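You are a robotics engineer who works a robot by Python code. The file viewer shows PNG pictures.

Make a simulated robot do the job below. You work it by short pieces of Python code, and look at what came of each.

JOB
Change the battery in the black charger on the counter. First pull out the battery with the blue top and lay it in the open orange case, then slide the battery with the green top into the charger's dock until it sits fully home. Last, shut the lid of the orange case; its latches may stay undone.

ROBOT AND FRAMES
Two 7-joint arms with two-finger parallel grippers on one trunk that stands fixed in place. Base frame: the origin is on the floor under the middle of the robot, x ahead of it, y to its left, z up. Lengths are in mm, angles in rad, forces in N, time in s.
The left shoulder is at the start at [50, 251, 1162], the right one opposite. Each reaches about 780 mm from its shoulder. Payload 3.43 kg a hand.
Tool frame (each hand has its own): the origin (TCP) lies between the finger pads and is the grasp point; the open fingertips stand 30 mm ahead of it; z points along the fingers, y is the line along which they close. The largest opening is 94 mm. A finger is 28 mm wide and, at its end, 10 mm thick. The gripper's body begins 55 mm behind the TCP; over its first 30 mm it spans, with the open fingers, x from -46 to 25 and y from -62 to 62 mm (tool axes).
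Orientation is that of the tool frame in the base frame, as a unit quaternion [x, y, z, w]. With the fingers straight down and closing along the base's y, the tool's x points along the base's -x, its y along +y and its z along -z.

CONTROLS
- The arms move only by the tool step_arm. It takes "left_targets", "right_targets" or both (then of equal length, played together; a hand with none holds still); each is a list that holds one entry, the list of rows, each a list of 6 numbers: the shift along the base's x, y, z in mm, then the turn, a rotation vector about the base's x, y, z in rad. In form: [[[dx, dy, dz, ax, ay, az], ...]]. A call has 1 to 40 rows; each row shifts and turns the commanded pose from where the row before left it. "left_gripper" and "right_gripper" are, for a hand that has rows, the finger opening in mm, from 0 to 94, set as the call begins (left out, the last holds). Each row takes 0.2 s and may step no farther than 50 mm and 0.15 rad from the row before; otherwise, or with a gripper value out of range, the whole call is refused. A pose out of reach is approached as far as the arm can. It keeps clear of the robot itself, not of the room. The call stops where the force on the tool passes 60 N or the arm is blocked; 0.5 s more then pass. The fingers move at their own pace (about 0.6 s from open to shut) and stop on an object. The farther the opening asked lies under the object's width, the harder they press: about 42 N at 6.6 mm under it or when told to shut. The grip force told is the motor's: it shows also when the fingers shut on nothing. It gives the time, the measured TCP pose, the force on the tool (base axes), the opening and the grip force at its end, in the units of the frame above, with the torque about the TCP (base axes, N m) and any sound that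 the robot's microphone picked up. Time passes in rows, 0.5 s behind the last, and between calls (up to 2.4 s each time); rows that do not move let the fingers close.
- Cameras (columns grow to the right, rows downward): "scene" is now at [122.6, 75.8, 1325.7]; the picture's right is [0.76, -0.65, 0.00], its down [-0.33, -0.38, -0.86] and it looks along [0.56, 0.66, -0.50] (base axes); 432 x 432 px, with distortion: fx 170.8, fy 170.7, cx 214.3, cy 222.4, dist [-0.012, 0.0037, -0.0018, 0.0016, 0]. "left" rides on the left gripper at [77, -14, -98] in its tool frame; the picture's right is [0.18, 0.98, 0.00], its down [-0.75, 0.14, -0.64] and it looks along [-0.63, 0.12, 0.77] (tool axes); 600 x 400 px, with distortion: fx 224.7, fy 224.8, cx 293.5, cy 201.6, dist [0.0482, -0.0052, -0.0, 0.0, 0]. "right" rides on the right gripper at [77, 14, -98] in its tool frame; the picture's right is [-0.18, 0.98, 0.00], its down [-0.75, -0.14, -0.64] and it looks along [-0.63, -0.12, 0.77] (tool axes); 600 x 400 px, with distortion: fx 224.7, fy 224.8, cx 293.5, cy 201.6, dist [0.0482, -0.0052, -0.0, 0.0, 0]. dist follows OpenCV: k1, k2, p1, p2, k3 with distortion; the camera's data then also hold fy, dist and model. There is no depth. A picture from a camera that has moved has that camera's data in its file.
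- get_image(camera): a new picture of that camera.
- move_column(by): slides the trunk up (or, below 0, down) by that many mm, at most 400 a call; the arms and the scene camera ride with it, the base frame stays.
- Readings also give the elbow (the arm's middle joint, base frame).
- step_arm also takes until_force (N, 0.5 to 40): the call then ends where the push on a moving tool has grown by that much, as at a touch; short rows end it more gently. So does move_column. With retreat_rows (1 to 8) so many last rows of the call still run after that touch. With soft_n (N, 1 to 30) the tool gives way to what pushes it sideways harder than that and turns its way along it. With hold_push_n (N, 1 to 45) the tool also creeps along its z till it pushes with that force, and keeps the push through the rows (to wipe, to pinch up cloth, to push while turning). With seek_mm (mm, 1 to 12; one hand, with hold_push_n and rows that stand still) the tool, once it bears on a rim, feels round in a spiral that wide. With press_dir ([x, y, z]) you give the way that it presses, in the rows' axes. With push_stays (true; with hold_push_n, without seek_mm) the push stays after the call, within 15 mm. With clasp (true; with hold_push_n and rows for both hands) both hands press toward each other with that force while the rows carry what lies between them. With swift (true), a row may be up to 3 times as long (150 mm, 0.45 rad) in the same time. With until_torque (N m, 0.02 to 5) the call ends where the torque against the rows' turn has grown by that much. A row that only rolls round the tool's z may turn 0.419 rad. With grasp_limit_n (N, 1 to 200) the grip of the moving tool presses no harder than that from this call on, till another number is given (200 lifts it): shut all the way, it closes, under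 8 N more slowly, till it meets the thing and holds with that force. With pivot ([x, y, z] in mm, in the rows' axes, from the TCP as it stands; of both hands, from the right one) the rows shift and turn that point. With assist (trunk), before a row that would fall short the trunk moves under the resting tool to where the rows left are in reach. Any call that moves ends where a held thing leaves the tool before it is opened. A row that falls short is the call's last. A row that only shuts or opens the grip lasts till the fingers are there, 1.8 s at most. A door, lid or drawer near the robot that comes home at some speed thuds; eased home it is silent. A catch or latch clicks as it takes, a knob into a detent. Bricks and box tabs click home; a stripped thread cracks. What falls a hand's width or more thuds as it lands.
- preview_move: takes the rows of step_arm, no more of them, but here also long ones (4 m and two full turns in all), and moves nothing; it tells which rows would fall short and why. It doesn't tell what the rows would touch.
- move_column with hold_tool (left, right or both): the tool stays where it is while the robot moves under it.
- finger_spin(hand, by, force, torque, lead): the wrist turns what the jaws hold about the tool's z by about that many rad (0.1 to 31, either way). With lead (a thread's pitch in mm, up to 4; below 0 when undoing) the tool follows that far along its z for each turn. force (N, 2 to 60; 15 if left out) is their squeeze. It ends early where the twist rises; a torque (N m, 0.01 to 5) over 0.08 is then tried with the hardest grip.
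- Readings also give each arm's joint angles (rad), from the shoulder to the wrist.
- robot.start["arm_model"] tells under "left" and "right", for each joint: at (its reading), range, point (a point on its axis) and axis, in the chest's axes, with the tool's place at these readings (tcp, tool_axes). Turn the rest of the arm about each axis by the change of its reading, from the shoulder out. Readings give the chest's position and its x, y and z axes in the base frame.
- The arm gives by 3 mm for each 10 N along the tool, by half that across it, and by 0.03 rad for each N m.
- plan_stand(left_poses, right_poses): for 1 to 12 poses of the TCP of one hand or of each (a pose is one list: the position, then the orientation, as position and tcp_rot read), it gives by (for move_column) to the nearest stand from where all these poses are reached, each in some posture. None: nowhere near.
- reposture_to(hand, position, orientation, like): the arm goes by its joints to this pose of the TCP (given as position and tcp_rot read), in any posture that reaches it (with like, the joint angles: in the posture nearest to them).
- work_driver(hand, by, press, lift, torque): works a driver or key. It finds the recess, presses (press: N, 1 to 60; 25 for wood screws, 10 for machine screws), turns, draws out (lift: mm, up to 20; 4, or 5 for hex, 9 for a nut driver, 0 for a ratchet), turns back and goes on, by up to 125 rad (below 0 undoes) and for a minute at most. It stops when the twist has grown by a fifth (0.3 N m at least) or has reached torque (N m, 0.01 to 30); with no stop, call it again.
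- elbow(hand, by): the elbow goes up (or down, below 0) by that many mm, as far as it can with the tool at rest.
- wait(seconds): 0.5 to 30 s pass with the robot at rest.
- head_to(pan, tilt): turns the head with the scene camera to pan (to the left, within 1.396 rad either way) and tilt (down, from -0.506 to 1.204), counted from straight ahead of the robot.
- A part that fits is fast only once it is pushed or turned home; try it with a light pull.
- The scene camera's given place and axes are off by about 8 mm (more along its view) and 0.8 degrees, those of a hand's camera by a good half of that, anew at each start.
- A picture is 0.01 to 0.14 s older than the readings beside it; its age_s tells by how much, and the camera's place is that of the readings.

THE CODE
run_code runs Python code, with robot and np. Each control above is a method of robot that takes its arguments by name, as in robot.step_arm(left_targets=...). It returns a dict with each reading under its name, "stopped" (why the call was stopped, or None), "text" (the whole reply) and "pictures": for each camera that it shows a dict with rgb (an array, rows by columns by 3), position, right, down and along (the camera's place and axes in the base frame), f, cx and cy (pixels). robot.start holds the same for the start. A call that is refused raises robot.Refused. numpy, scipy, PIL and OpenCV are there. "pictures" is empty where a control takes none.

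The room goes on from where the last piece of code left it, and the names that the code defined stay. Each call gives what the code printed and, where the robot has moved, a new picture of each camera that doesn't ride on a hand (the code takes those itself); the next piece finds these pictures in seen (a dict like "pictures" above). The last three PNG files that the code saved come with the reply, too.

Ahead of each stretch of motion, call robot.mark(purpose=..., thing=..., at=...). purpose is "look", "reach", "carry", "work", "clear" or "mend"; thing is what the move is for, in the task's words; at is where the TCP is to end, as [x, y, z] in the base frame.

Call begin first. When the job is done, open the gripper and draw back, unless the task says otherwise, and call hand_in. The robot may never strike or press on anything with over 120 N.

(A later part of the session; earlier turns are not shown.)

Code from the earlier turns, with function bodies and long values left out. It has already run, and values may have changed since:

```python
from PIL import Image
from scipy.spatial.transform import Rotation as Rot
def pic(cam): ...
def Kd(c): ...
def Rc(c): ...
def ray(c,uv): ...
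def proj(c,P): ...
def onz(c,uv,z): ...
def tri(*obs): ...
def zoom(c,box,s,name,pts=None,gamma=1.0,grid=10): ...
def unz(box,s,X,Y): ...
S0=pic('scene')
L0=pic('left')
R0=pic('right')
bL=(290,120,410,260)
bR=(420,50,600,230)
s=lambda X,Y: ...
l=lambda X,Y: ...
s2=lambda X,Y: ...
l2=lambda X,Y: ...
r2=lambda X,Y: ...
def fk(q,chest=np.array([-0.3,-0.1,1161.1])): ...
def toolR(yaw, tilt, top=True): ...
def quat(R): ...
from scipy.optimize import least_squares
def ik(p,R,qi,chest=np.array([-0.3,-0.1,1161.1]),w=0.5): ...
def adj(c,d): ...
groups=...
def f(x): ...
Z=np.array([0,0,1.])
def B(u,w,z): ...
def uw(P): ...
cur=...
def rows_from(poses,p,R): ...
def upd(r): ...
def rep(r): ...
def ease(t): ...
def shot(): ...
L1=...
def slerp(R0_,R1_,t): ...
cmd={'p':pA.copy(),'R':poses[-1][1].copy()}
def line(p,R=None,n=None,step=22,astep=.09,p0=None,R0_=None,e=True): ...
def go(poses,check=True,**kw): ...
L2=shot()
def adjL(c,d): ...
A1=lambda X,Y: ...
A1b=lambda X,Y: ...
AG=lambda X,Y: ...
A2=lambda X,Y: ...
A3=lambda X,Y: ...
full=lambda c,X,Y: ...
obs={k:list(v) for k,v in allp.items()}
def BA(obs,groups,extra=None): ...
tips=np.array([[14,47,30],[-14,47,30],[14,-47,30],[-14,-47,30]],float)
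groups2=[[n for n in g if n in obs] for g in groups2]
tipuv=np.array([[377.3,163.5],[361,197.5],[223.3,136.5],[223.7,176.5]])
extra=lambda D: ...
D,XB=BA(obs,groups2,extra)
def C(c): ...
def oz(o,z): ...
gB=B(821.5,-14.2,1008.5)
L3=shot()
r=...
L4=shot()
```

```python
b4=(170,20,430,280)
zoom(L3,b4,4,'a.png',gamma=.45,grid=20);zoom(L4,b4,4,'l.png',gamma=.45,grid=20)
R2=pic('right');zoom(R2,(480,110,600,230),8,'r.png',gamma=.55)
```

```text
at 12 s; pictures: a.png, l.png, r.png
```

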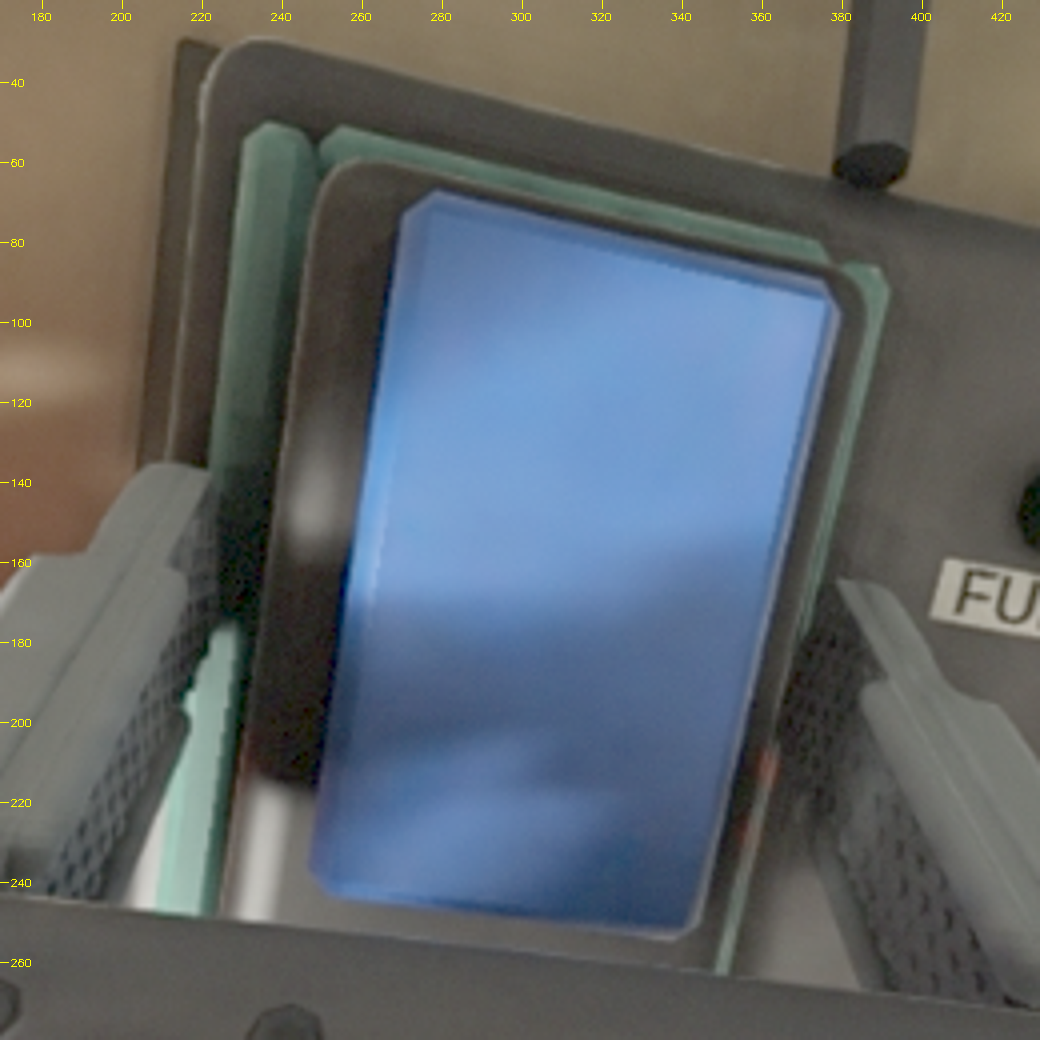

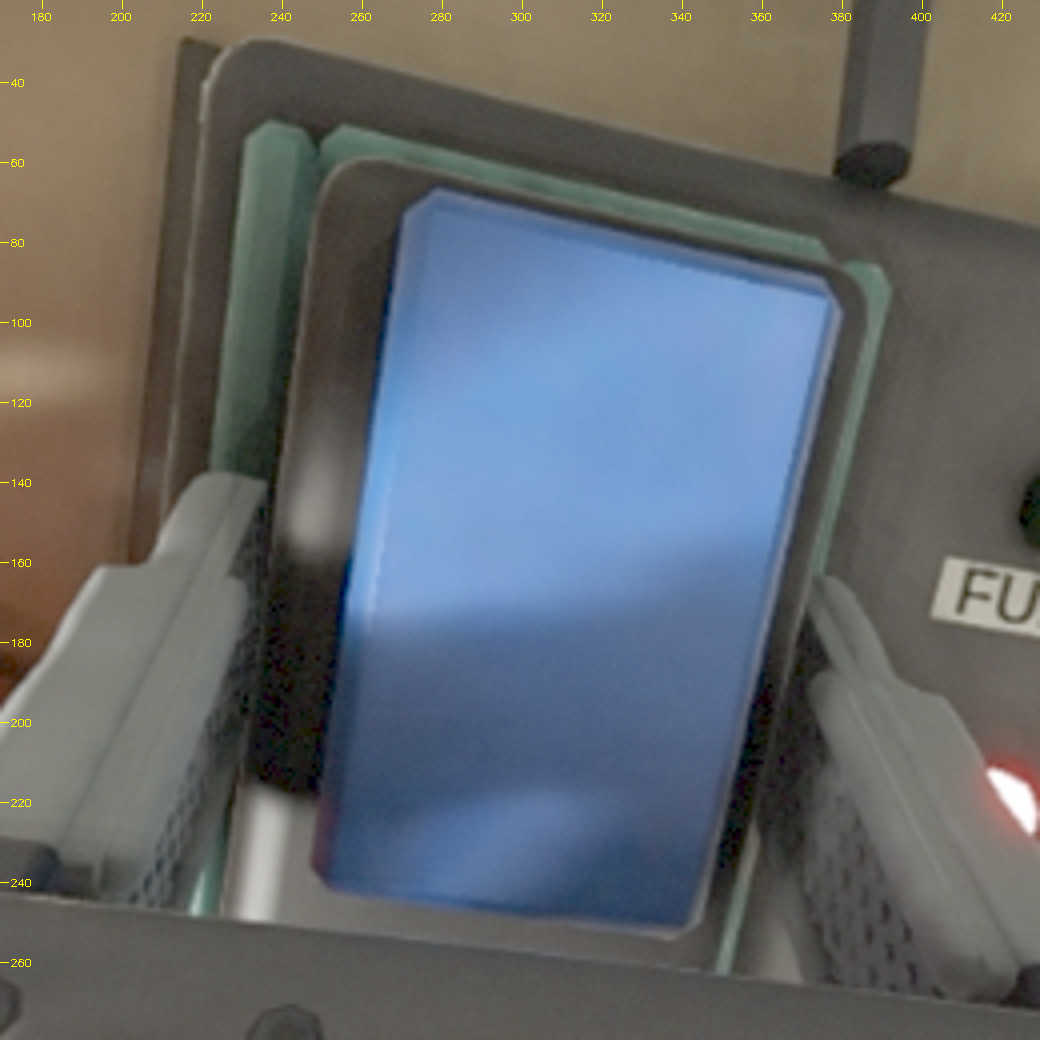

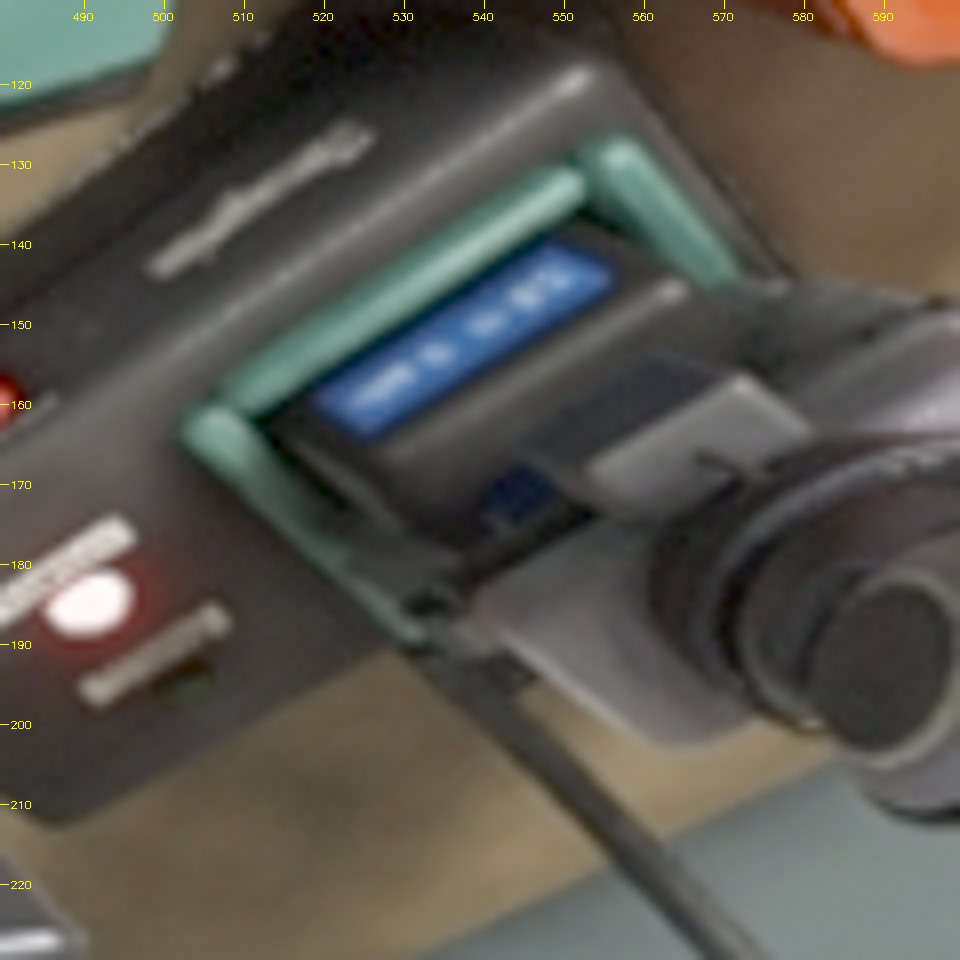

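```python
A4=lambda X,Y:(L3,unz(b4,4,X,Y))
def T(*o): 
    P,e=tri(*[(C(c),uv) for c,uv in o]);return uw(P),e
print('fullTR',T(A1(861,79),A3(476,419),full(L3,912,336)))
print('railBL',T(A2(200,178),A4(272,122)),T(A2(172,205),A4(246,142)))
print('railBR',T(A2(745,310),A4(890,290)))
print('blueBL',T(A2(335,290),A4(440,190)),'blueFL',T(A2(235,812),A4(310,868)),'blueFR',T(A2(545,878),A4(675,940)),'blueBR',T(A2(657,375),A4(842,310)))
for z in (1005,1000,995,990,985):
    print(z,'L3',[oz(A4(*xy),z)[1].round(1) for xy in[(316,215),(275,510),(224,900),(866,320),(790,680),(722,950)]],'L2',[oz(A2(*xy),z)[1].round(1) for xy in[(238,280),(195,600),(157,880),(697,350),(640,620),(585,900)]])
for z in (976,971,966):
    print(z,'L3',[oz(A4(*xy),z).round(1) for xy in[(244,150),(158,905),(890,295),(735,965),(345,126),(815,240)]])
print(uw(C(L3)['position']),uw(C(L2)['position']))
```

```text
fullTR (array([ 856.377, -134.938,  962.465]), [0.2, 0.3, 0.5])
railBL (array([903.408,  34.9  , 961.503]), [0.5, 0.5]) (array([896.321,  37.41 , 969.862]), [1.2, 1.2])
railBR (array([897.333, -70.282, 966.988]), [0.7, 0.7])
blueBL (array([ 879.236,    6.256, 1015.852]), [1.3, 1.3]) blueFL (array([ 798.78 ,   10.205, 1013.325]), [1.1, 1.1]) blueFR (array([ 797.714,  -37.747, 1021.074]), [0.0, 0.0]) blueBR (array([ 874.522,  -40.764, 1021.036]), [0.7, 0.7])
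1005 L3 [np.float64(19.6), np.float64(20.4), np.float64(20.7), np.float64(-51.4), np.float64(-52.3), np.float64(-51.0)] L2 [np.float64(22.3), np.float64(22.4), np.float64(22.4), np.float64(-50.2), np.float64(-49.7), np.float64(-49.6)]
1000 L3 [np.float64(20.3), np.float64(21.2), np.float64(21.5), np.float64(-53.6), np.float64(-54.5), np.float64(-53.2)] L2 [np.float64(22.7), np.float64(22.9), np.float64(22.8), np.float64(-51.8), np.float64(-51.2), np.float64(-51.1)]
995 L3 [np.float64(21.1), np.float64(22.0), np.float64(22.3), np.float64(-55.8), np.float64(-56.7), np.float64(-55.4)] L2 [np.float64(23.2), np.float64(23.3), np.float64(23.3), np.float64(-53.3), np.float64(-52.8), np.float64(-52.7)]
990 L3 [np.float64(21.8), np.float64(22.7), np.float64(23.1), np.float64(-57.9), np.float64(-59.0), np.float64(-57.5)] L2 [np.float64(23.6), np.float64(23.8), np.float64(23.7), np.float64(-54.9), np.float64(-54.3), np.float64(-54.2)]
985 L3 [np.float64(22.6), np.float64(23.5), np.float64(23.9), np.float64(-60.1), np.float64(-61.2), np.float64(-59.7)] L2 [np.float64(24.1), np.float64(24.2), np.float64(24.2), np.float64(-56.4), np.float64(-55.8), np.float64(-55.7)]
976 L3 [array([893.4,  35.1, 976. ]), array([775.1,  35.9, 976. ]), array([892.9, -67. , 976. ]), array([777.1, -66.6, 976. ]), array([899.6,  21.2, 976. ]), array([898.5, -52.9, 976. ])]
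971 L3 [array([895.2,  36.2, 971. ]), array([773. ,  37.1, 971. ]), array([894.7, -69.3, 971. ]), array([775.1, -68.9, 971. ]), array([901.6,  21.8, 971. ]), array([900.5, -54.7, 971. ])]
966 L3 [array([897. ,  37.4, 966. ]), array([770.9,  38.2, 966. ]), array([896.6, -71.5, 966. ]), array([773. , -71.1, 966. ]), array([903.7,  22.5, 966. ]), array([902.5, -56.6, 966. ])]
[ 838.369    1.697 1126.612] [ 849.748    5.951 1186.317]
at 12 s; pictures: none, as the robot has not moved
```

```python
seatB=dict(p=cur['p'].copy(),R=cur['R'].copy())
tgt=cmd['p']+Z*32
robot.mark(purpose='work',thing='battery with the blue top',at=tgt.tolist())
r=go(line(tgt,n=8))
L5=shot();zoom(L5,b4,4,'l.png',gamma=.5,grid=20)
R2=pic('right');zoom(R2,(480,110,600,230),8,'r.png',gamma=.55)
S2=pic('scene');zoom(S2,(180,165,280,265),9,'a.png',gamma=.6)
```

```text
t 14.2 stopped None | uwz [ 822.175  -13.998 1040.1  ] xyz [ 581.2  581.7 1040.1] tilt 30.1 yaw 46.3 roll -0.1
  F(uwz) [-0.434 -0.558 -6.4  ] T(uwz) [-0.013  0.071 -0.01 ] gap 78.8 grip 42.1 q [-0.951  2.395  0.335  0.984 -1.126  0.869  0.813] elbow [242.2, 449.4, 1276.9] chest [   0.2    0.4 1161.2]
  > left joints allow a turn about the tool's z of: [3.84, -2.269]
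at 14 s; pictures: scene, l.png, r.png, a.png
```

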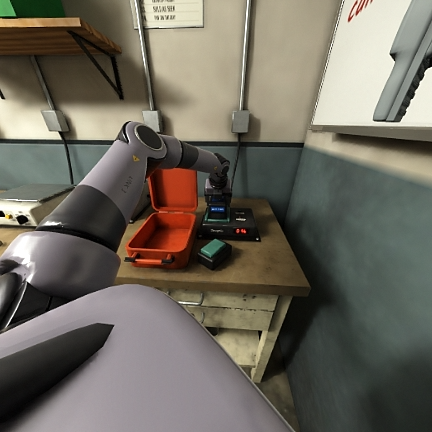

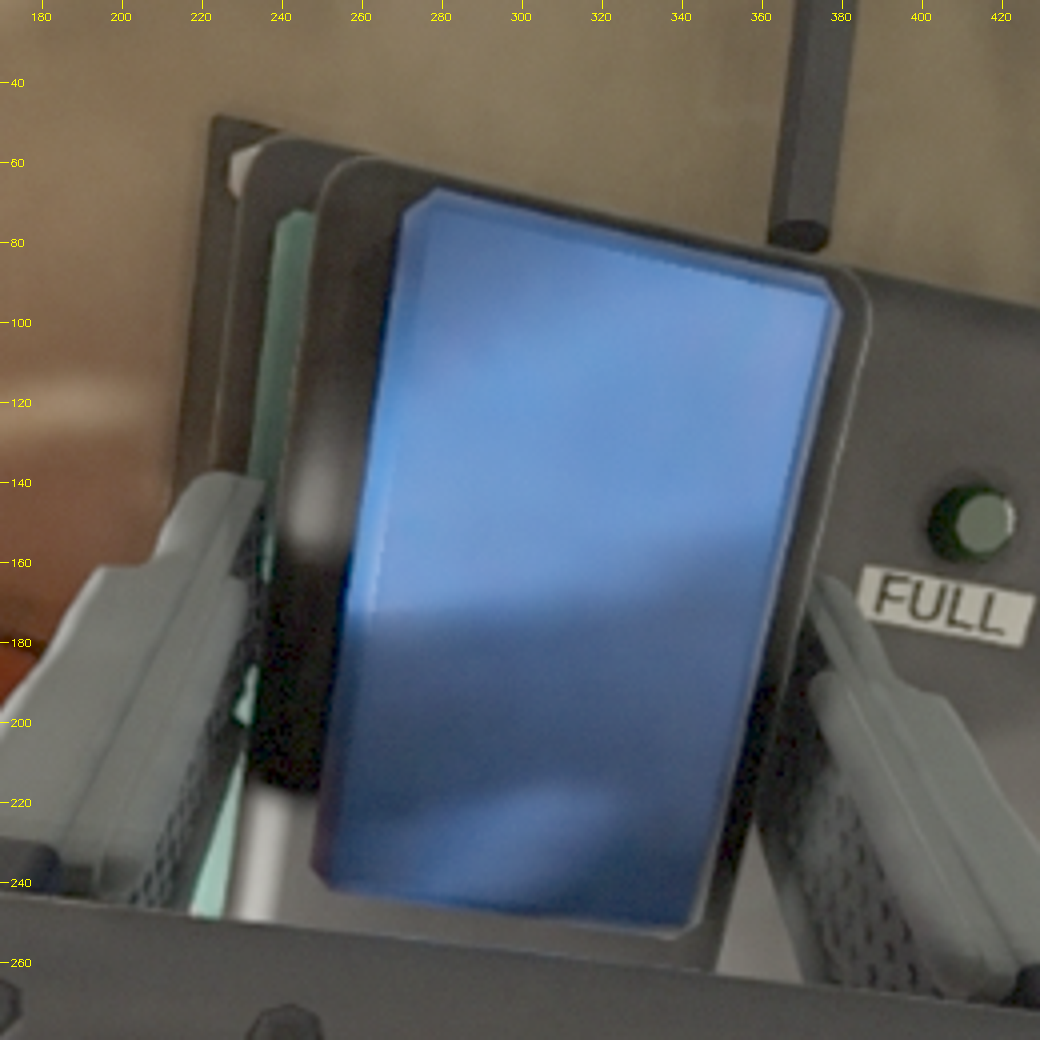

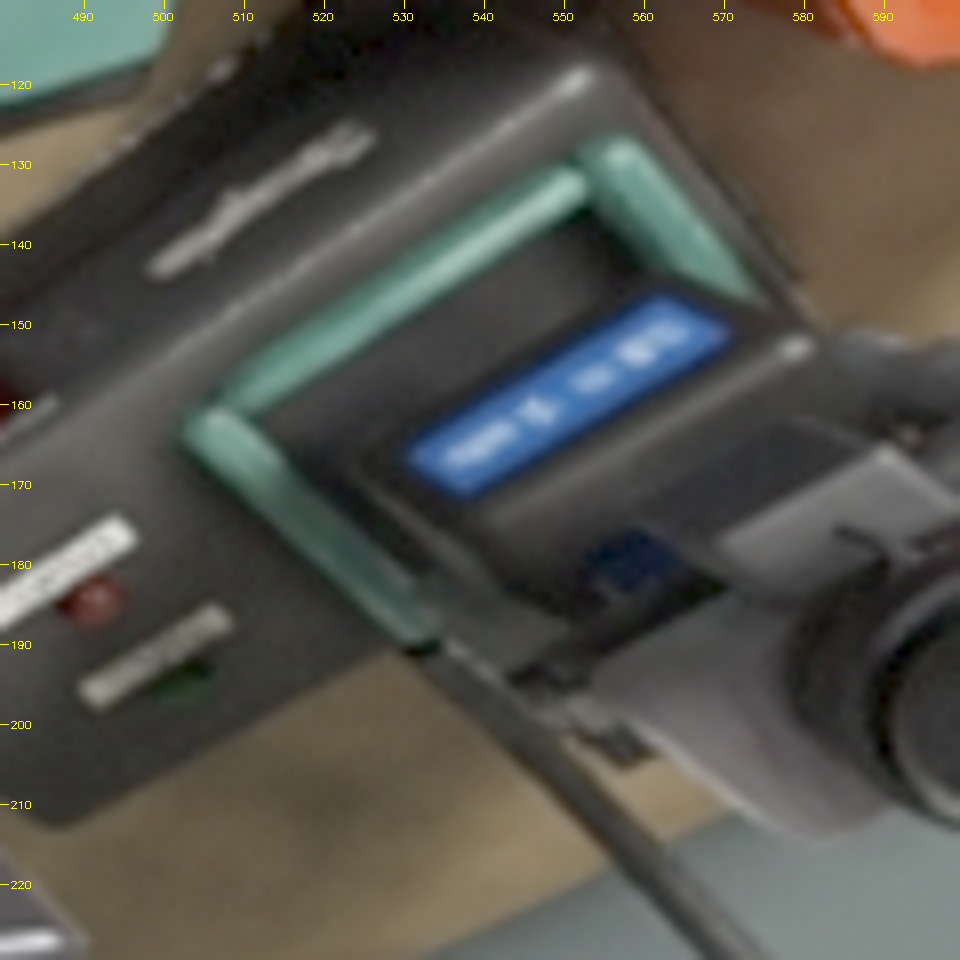

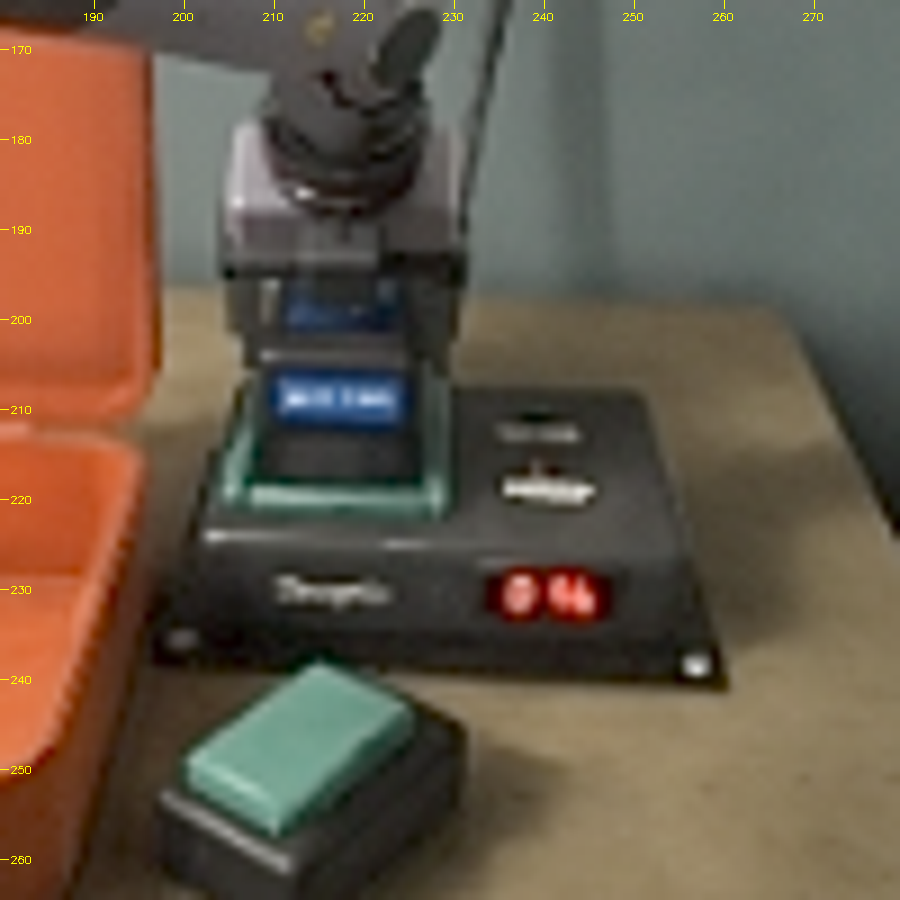

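```python
for nm,xy in dict(outR1=(428,150),outR2=(425,260),inR=(410,130),outB=(330,42),inB=(330,62),inF=(130,483),outF=(130,495),outL=(35,420),inL=(48,400)).items(): print(nm,oz(full(L1,*xy),976))
for nm,xy in dict(flBL=(130,55),flFL=(175,415),flF=(240,432)).items(): print(nm,oz(full(L1,*xy),908))
print('floorBL',T(s2(235,462),l2(727,378),full(L1,128,52)))
from scipy.interpolate import CubicSpline,PchipInterpolator
def spline(wps,Rs=None,step=24,n=None):
    P=np.array([cmd['p']]+list(wps));d=np.r_[0,np.cumsum(np.linalg.norm(np.diff(P,axis=0),axis=1))]
    cs=PchipInterpolator(d,P,axis=0);n=n or int(np.ceil(d[-1]/step))
    R1_=cmd['R'] if Rs is None else Rs
    return [(cs(ease(i/n)*d[-1]),slerp(cmd['R'],R1_,ease(i/n))) for i in range(1,n+1)]
ps=spline([B(775,-12,1060),B(705,25,1068),B(675,115,1066),B(668,178,1030),B(668,180,968)],toolR(45,30))
for p_,R_ in ps: print(uw(p_).round(0),end=' ')
print(robot.preview_move(left_targets=[rows_from(ps,cmd['p'],cmd['R'])])['text'])
```

```text
outR1 [766.07   79.358 976.   ]
outR2 [712.85   78.701 976.   ]
inR [772.995  88.254 976.   ]
outB [800.497 124.099 976.   ]
inB [792.863 124.431 976.   ]
inF [550.386 242.075 976.   ]
outF [541.793 243.177 976.   ]
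outL [586.122 283.062 976.   ]
inL [599.604 274.528 976.   ]
flBL [786.173 258.767 908.   ]
flFL [564.481 265.232 908.   ]
flF [556.821 223.313 908.   ]
floorBL (array([787.821, 262.454, 904.776]), [1.5, 1.1, 0.4])
[ 808.  -15. 1047.] [ 791.  -15. 1055.] [ 771.  -11. 1061.] [ 748.   -2. 1064.] [ 723.   11. 1067.] [ 702.   29. 1068.] [ 688.   55. 1068.] [ 681.   85. 1067.] [ 675.  115. 1066.] [ 671.  145. 1058.] [ 668.  171. 1042.] [ 668.  178. 1025.] [ 668.  179. 1005.] [668. 180. 985.] [668. 180. 968.] every row is in reach
at 14 s; pictures: scene
```

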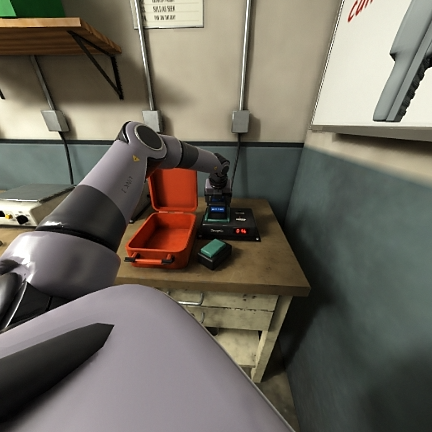

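```python
ps=spline([B(775,-12,1060),B(705,25,1068),B(675,115,1066),B(668,178,1030),B(668,181,968)],toolR(45.3,30),n=18)
robot.mark(purpose='carry',thing='battery with the blue top',at=B(668,181,953).tolist())
r=go(ps)
L6=shot();Image.fromarray(L6['rgb']).resize((1200,800),Image.BICUBIC).save('l.png')
if r and not r['stopped']:
    r=go(line(B(668,181,942),n=8,e=False),until_force=6)
S3=pic('scene');zoom(S3,(110,135,280,295),6,'a.png',gamma=.7)
R3=pic('right');zoom(R3,(480,110,600,230),8,'r.png',gamma=.55)
```

```text
t 18.9 stopped None | uwz [667.74  181.626 966.6  ] xyz [333.2 606.5 966.6] tilt 30.0 yaw 45.6 roll 0.0
  F(uwz) [ 0.362  0.489 -5.8  ] T(uwz) [-0.013  0.057 -0.01 ] gap 78.8 grip 42.5 q [ 0.232  2.107 -0.806  1.957 -1.827  0.635  1.234] elbow [31.5, 515.4, 1297.4] chest [   0.3    1.3 1158.6]
  > left joints allow a turn about the tool's z of: [5.585, -1.92]
t 21.1 stopped stopped in row 8 (left hand): the force on the tool changed by as much as was asked; the commanded pose now lies on the row's line, as far along as the tool got | uwz [667.035 181.78  949.5  ] xyz [332.6 606.1 949.5] tilt 30.2 yaw 45.6 roll -0.0
  F(uwz) [-0.437 -0.7   -3.6  ] T(uwz) [ 0.078 -0.008  0.02 ] gap 78.8 grip 41.7 q [ 0.222  2.059 -0.822  1.95  -1.911  0.632  1.292] elbow [35.2, 522.1, 1287.9] chest [   0.1    1.1 1158.5]
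  > left joints allow a turn about the tool's z of: [5.585, -1.745]
  > stopped in row 8 (left hand): the force on the tool changed by as much as was asked; the commanded pose now lies on the row's line, as far along as the tool got
at 21 s; pictures: scene, l.png, a.png, r.png
```

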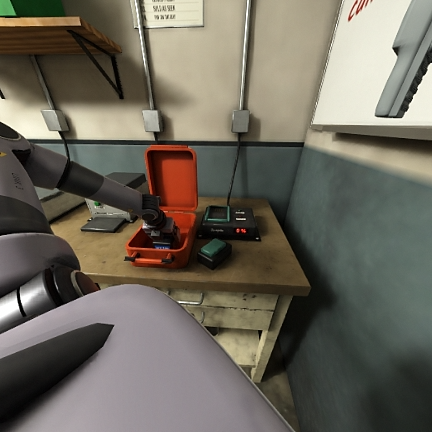

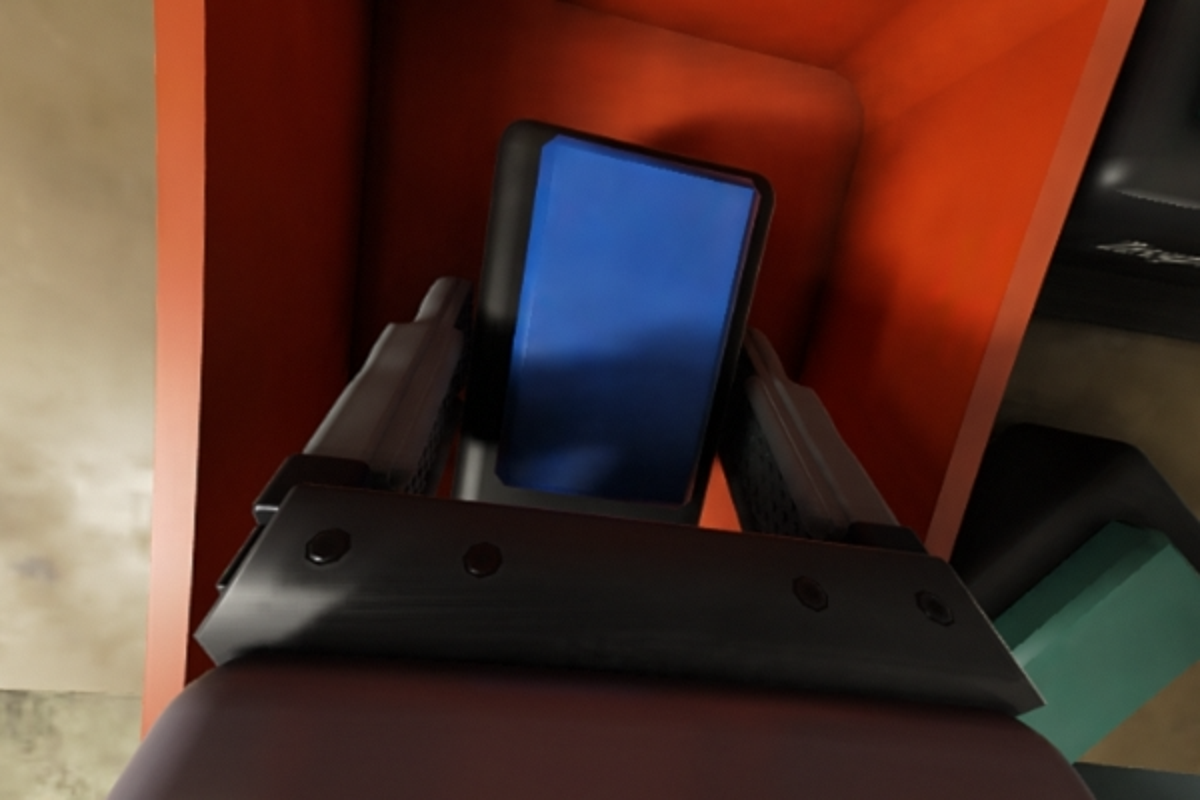

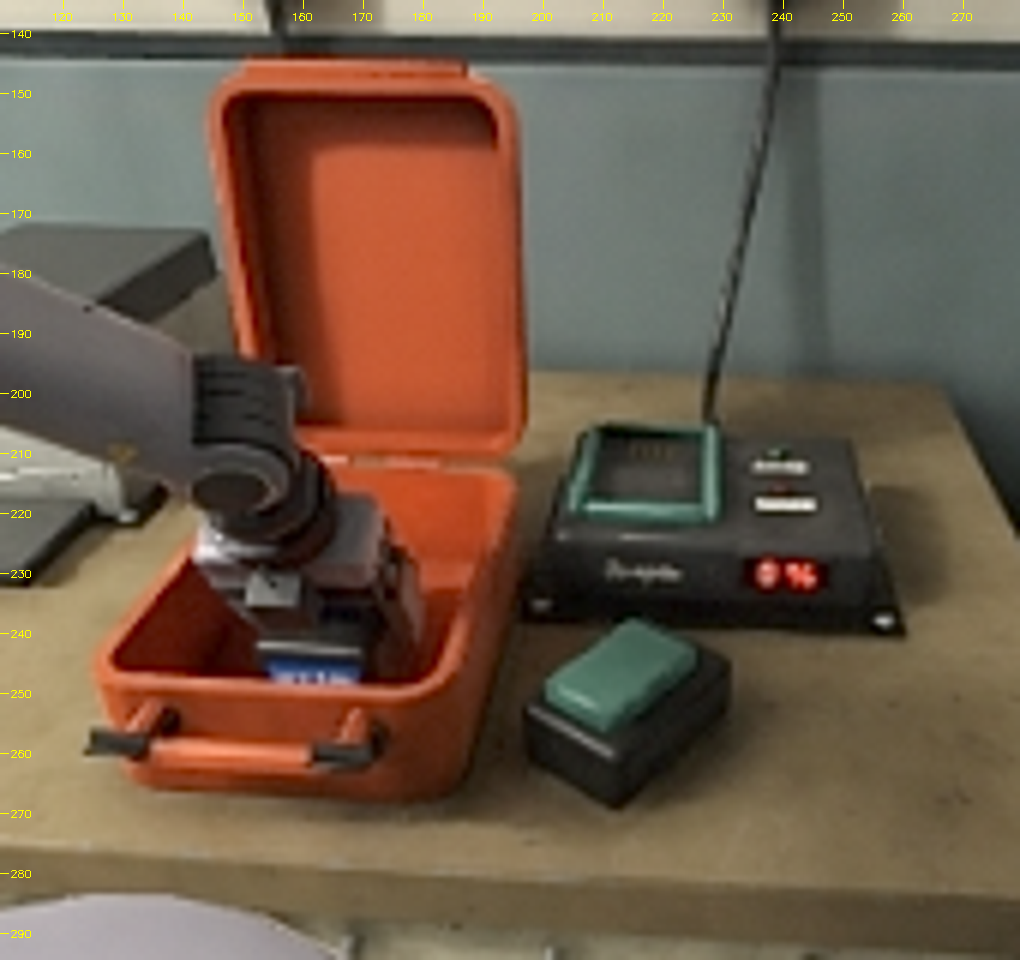

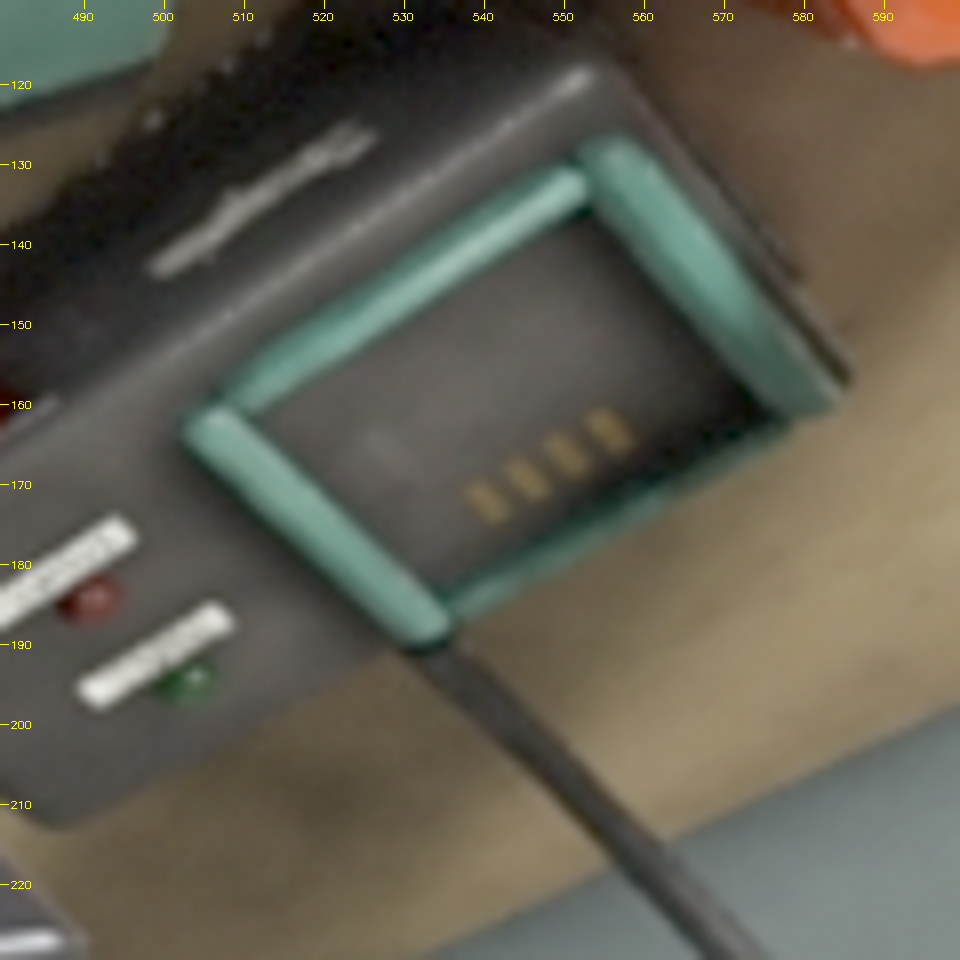

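```python
gc=np.mean([XB[k] for k in('g_nearL','g_nearR','g_farR','g_farL')],0)
ax=(XB['g_farL']+XB['g_farR']-XB['g_nearL']-XB['g_nearR']);ax[2]=0;ax/=np.linalg.norm(ax);hg=np.degrees(np.arctan2(ax[1],ax[0]))
print(gc,hg)
TG=28
gG=gc+ax*(7.5+9);gG[2]=948
RG=toolR(hg+180,TG,False);RD=toolR(46,TG,False)
print(uw(gG),'cam',uw(gG+RG@np.array([77,-14,-98])))
def yawpath(wps,p0,R0_,dyaw,n,t0=0.,t1=1.):
    P=np.array([p0]+list(wps));d=np.r_[0,np.cumsum(np.linalg.norm(np.diff(P,axis=0),axis=1))]
    cs=PchipInterpolator(d,P,axis=0);o=[]
    for i in range(1,n+1):
        t=i/n;a=ease(float(np.clip((t-t0)/(t1-t0),0,1)))
        o.append((cs(ease(t)*d[-1]),Rot.from_rotvec(Z*np.radians(dyaw)*a).as_matrix()@R0_))
    return o
p1=[(B(660,181,1030),cmd['R'])]
p1+=line(gG+Z*70,RG,n=6,p0=p1[-1][0],R0_=p1[-1][1],e=False)
p1+=[(gG,RG),(gG+Z*100,RG)]
p1+=yawpath([B(821.5,-14.2,1050)],gG+Z*100,RG,46-(hg+180),12)
p1+=[(B(821.5,-14.2,1005),RD)]
print(robot.preview_move(left_targets=[rows_from(p1,cmd['p'],cmd['R'])])['text'])
q=cur['q']
for P,R in p1:
    q,e=ik(P,R,q);print(uw(P).round(0),q,round(e,1),fk(q)[2][3].round(0))
Image.fromarray(R3['rgb']).resize((1200,800),Image.BICUBIC).save('r.png')
```

```text
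[422.443 427.003 956.583] 10.983580634995775
[614.127 -16.727 948.   ] cam [715.521 -70.673 998.38 ]
every row is in reach
[ 660.  181. 1030.] [ 0.36   2.209 -0.768  1.986 -1.618  0.744  1.061] 0.0 [   5.  498. 1322.]
[ 652.  148. 1028.] [ 0.251  2.117 -0.556  1.903 -1.449  0.96   0.873] 0.0 [  30.  511. 1306.]
[ 645.  115. 1026.] [ 0.012  2.07  -0.277  1.797 -1.306  1.133  0.738] 0.0 [  67.  515. 1299.]
[ 637.   82. 1024.] [-0.291  2.126 -0.022  1.669 -1.122  1.239  0.597] 0.0 [ 114.  504. 1305.]
[ 629.   49. 1022.] [-0.548  2.224  0.16   1.518 -0.945  1.351  0.452] 0.0 [ 162.  485. 1307.]
[ 622.   16. 1020.] [-0.766  2.336  0.292  1.341 -0.797  1.493  0.312] 0.0 [ 209.  462. 1299.]
[ 614.  -17. 1018.] [-0.964  2.459  0.39   1.131 -0.68   1.667  0.177] 0.0 [ 254.  433. 1280.]
[614. -17. 948.] [-1.118  2.46   0.4    1.121 -0.684  1.527  0.164] 0.0 [ 270.  433. 1248.]
[ 614.  -17. 1048.] [-0.91   2.467  0.39   1.115 -0.674  1.733  0.176] 0.0 [ 248.  431. 1292.]
[ 625.  -17. 1048.] [-0.942  2.494  0.403  1.065 -0.722  1.753  0.04 ] 0.0 [ 256.  424. 1289.]
[ 639.  -16. 1048.] [-0.976  2.524  0.416  1.011 -0.788  1.762 -0.139] 0.0 [ 265.  417. 1285.]
[ 656.  -16. 1048.] [-1.003  2.552  0.424  0.967 -0.869  1.749 -0.349] 0.0 [ 272.  410. 1281.]
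[ 676.  -16. 1049.] [-1.018  2.566  0.438  0.947 -0.966  1.709 -0.571] 0.0 [ 275.  406. 1279.]
[ 696.  -16. 1049.] [-1.016  2.566  0.444  0.953 -1.061  1.636 -0.796] 0.0 [ 275.  406. 1280.]
[ 718.  -15. 1049.] [-1.002  2.549  0.447  0.981 -1.151  1.538 -1.019] 0.0 [ 271.  410. 1281.]
[ 739.  -15. 1049.] [-0.983  2.516  0.453  1.014 -1.233  1.427 -1.241] 0.0 [ 265.  418. 1283.]
[ 760.  -15. 1049.] [-0.967  2.471  0.465  1.038 -1.298  1.314 -1.467] 0.0 [ 256.  429. 1282.]
[ 779.  -15. 1050.] [-0.962  2.421  0.487  1.041 -1.338  1.209 -1.7  ] 0.0 [ 248.  440. 1278.]
[ 797.  -15. 1050.] [-0.972  2.375  0.521  1.018 -1.348  1.124 -1.936] 0.0 [ 242.  450. 1271.]
[ 811.  -14. 1050.] [-0.996  2.338  0.566  0.974 -1.331  1.063 -2.162] 0.0 [ 239.  458. 1263.]
[ 821.  -14. 1050.] [-1.027  2.316  0.611  0.922 -1.298  1.029 -2.351] 0.0 [ 238.  462. 1256.]
[ 821.  -14. 1005.] [-1.106  2.306  0.599  0.947 -1.314  0.936 -2.302] 0.0 [ 243.  464. 1240.]
at 21 s; pictures: scene, r.png
```

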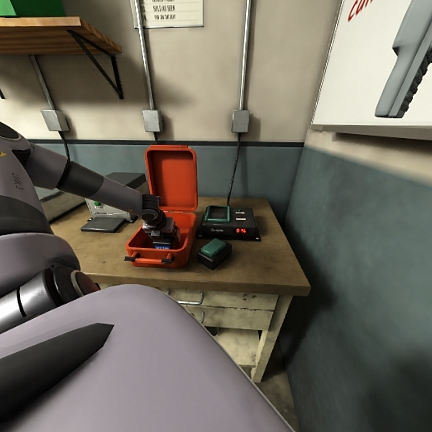

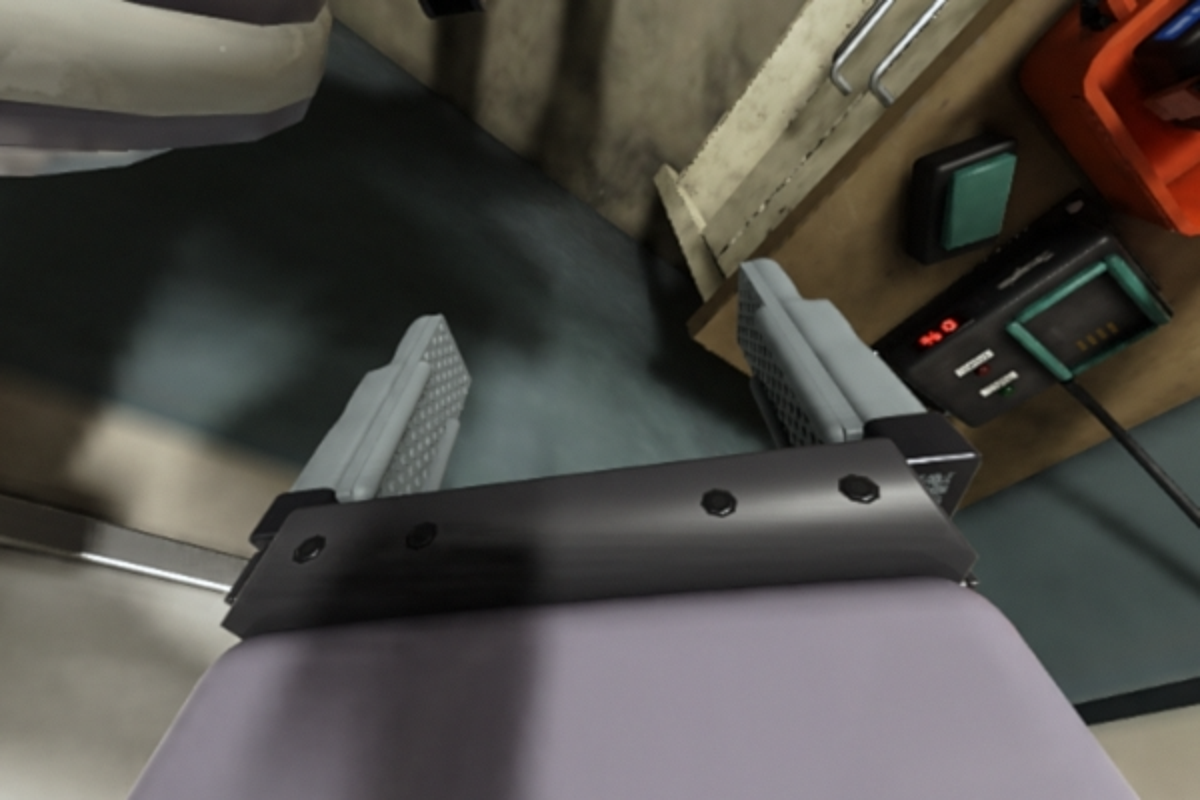

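```python
robot.mark(purpose='clear',thing='battery with the blue top',at=B(660,181,1020).tolist())
r=go([(cmd['p'],cmd['R'])],check=False,left_gripper=94)
pre=gG+Z*55+ax*8
wps=[B(662,181,1005),B(655,160,1036),B(635,60,1040),pre]
P=np.array([cmd['p']]+wps);d=np.r_[0,np.cumsum(np.linalg.norm(np.diff(P,axis=0),axis=1))];cs=PchipInterpolator(d,P,axis=0)
n=17;ps=[]
for i in range(1,n+1):
    t=i/n;a=ease(float(np.clip((t-.2)/.8,0,1)))
    ps.append((cs(ease(t)*d[-1]),slerp(cmd['R'],RG,a)))
for p_,R_ in ps: print(uw(p_).round(0),uw(p_+R_@np.array([77,-14,-98])).round(0),min((p_+R_@np.array([x,y,30]))[2] for x in(-14,14) for y in(-57,57)).round(0))
robot.mark(purpose='reach',thing='battery with the green top',at=pre.tolist())
r=go(ps)
L7=shot();Image.fromarray(L7['rgb']).resize((1200,800),Image.BICUBIC).save('l.png')
R4=pic('right');zoom(R4,(400,0,600,230),5,'r.png',gamma=.6)
S4=pic('scene');zoom(S4,(110,135,280,295),6,'a.png',gamma=.7)
```

```text
t 22.5 stopped None | uwz [668.392 182.534 948.9  ] xyz [333.  607.6 948.9] tilt 30.1 yaw 45.1 roll -0.0
  F(uwz) [ 0.082  0.635 -1.2  ] T(uwz) [ 0.     0.014 -0.03 ] gap 93.9 grip 0.2 q [ 0.222  2.058 -0.826  1.946 -1.911  0.623  1.281] elbow [36.3, 523.2, 1286.2] chest [  -0.     0.8 1158.6]
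  > left joints allow a turn about the tool's z of: [5.585, -1.745]
[666. 183. 960.] [ 683.  196. 1084.] 927.0
[665. 183. 973.] [ 682.  197. 1097.] 940.0
[664. 182. 988.] [ 681.  196. 1111.] 955.0
[ 662.  181. 1003.] [ 683.  194. 1126.] 970.0
[ 660.  175. 1022.] [ 687.  185. 1144.] 987.0
[ 655.  162. 1036.] [ 691.  168. 1156.] 1000.0
[ 651.  146. 1037.] [ 696.  148. 1155.] 1002.0
[ 647.  126. 1039.] [ 701.  123. 1152.] 1003.0
[ 643.  104. 1039.] [ 706.   94. 1147.] 1004.0
[ 639.   81. 1040.] [ 711.   66. 1142.] 1005.0
[ 635.   61. 1040.] [ 715.   39. 1134.] 1005.0
[ 632.   43. 1038.] [ 718.   14. 1124.] 1002.0
[ 629.   26. 1032.] [ 720.   -9. 1110.] 996.0
[ 626.   11. 1025.] [ 722.  -30. 1094.] 989.0
[ 624.   -2. 1016.] [ 722.  -48. 1079.] 982.0
[ 622.  -13. 1009.] [ 722.  -64. 1065.] 975.0
[ 621.  -21. 1003.] [ 722.  -75. 1053.] 970.0
t 26.4 stopped None | uwz [ 621.919  -20.544 1000.2  ] xyz [ 446.8  433.1 1000.2] tilt 28.2 yaw 10.8 roll 0.2
  F(uwz) [-0.072 -0.069  0.2  ] T(uwz) [ 0.007 -0.007  0.   ] gap 93.9 grip 0.1 q [-1.035  2.464  0.424  1.073 -0.689  1.662  0.157] elbow [263.4, 429.7, 1268.2] chest [  -0.1    0.8 1158.6]
  > left joints allow a turn about the tool's z of: [3.142, -2.793]
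at 26 s; pictures: scene, l.png, r.png, a.png
```

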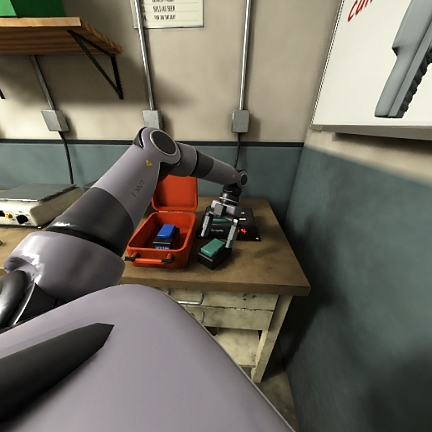

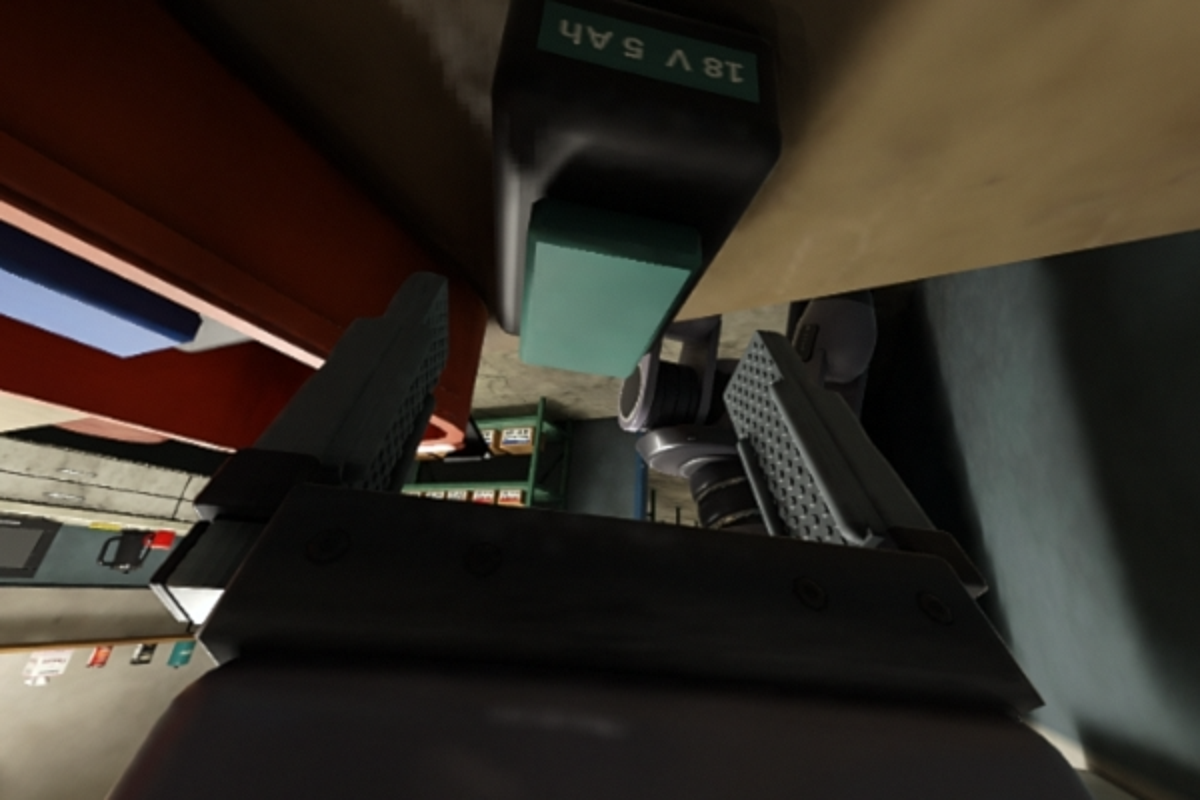

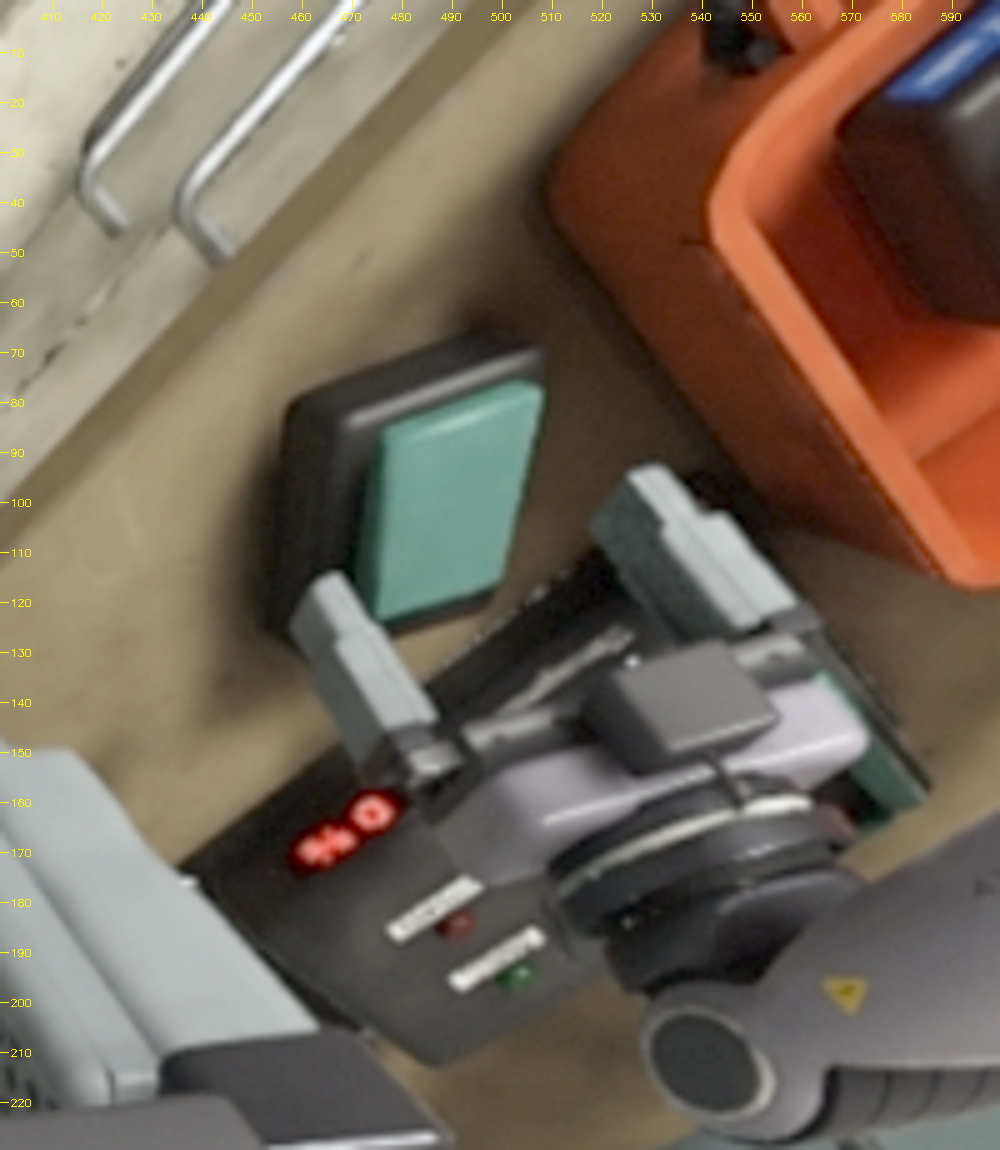

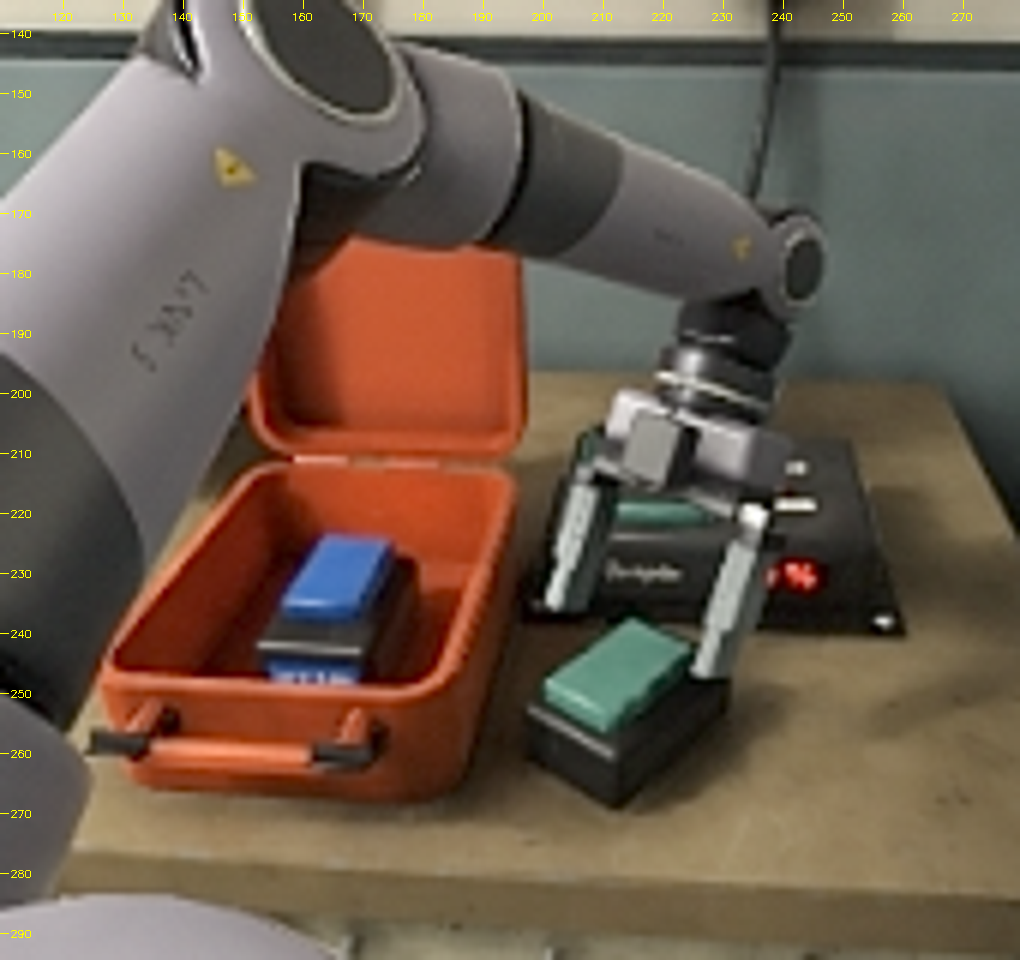

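```python
b7=(230,0,410,200)
zoom(L7,b7,5,'l.png',gamma=.55)
b8=(235,55,395,265)
zoom(L5,b8,5,'a.png',gamma=.9)
```

```text
at 26 s; pictures: l.png, a.png
```

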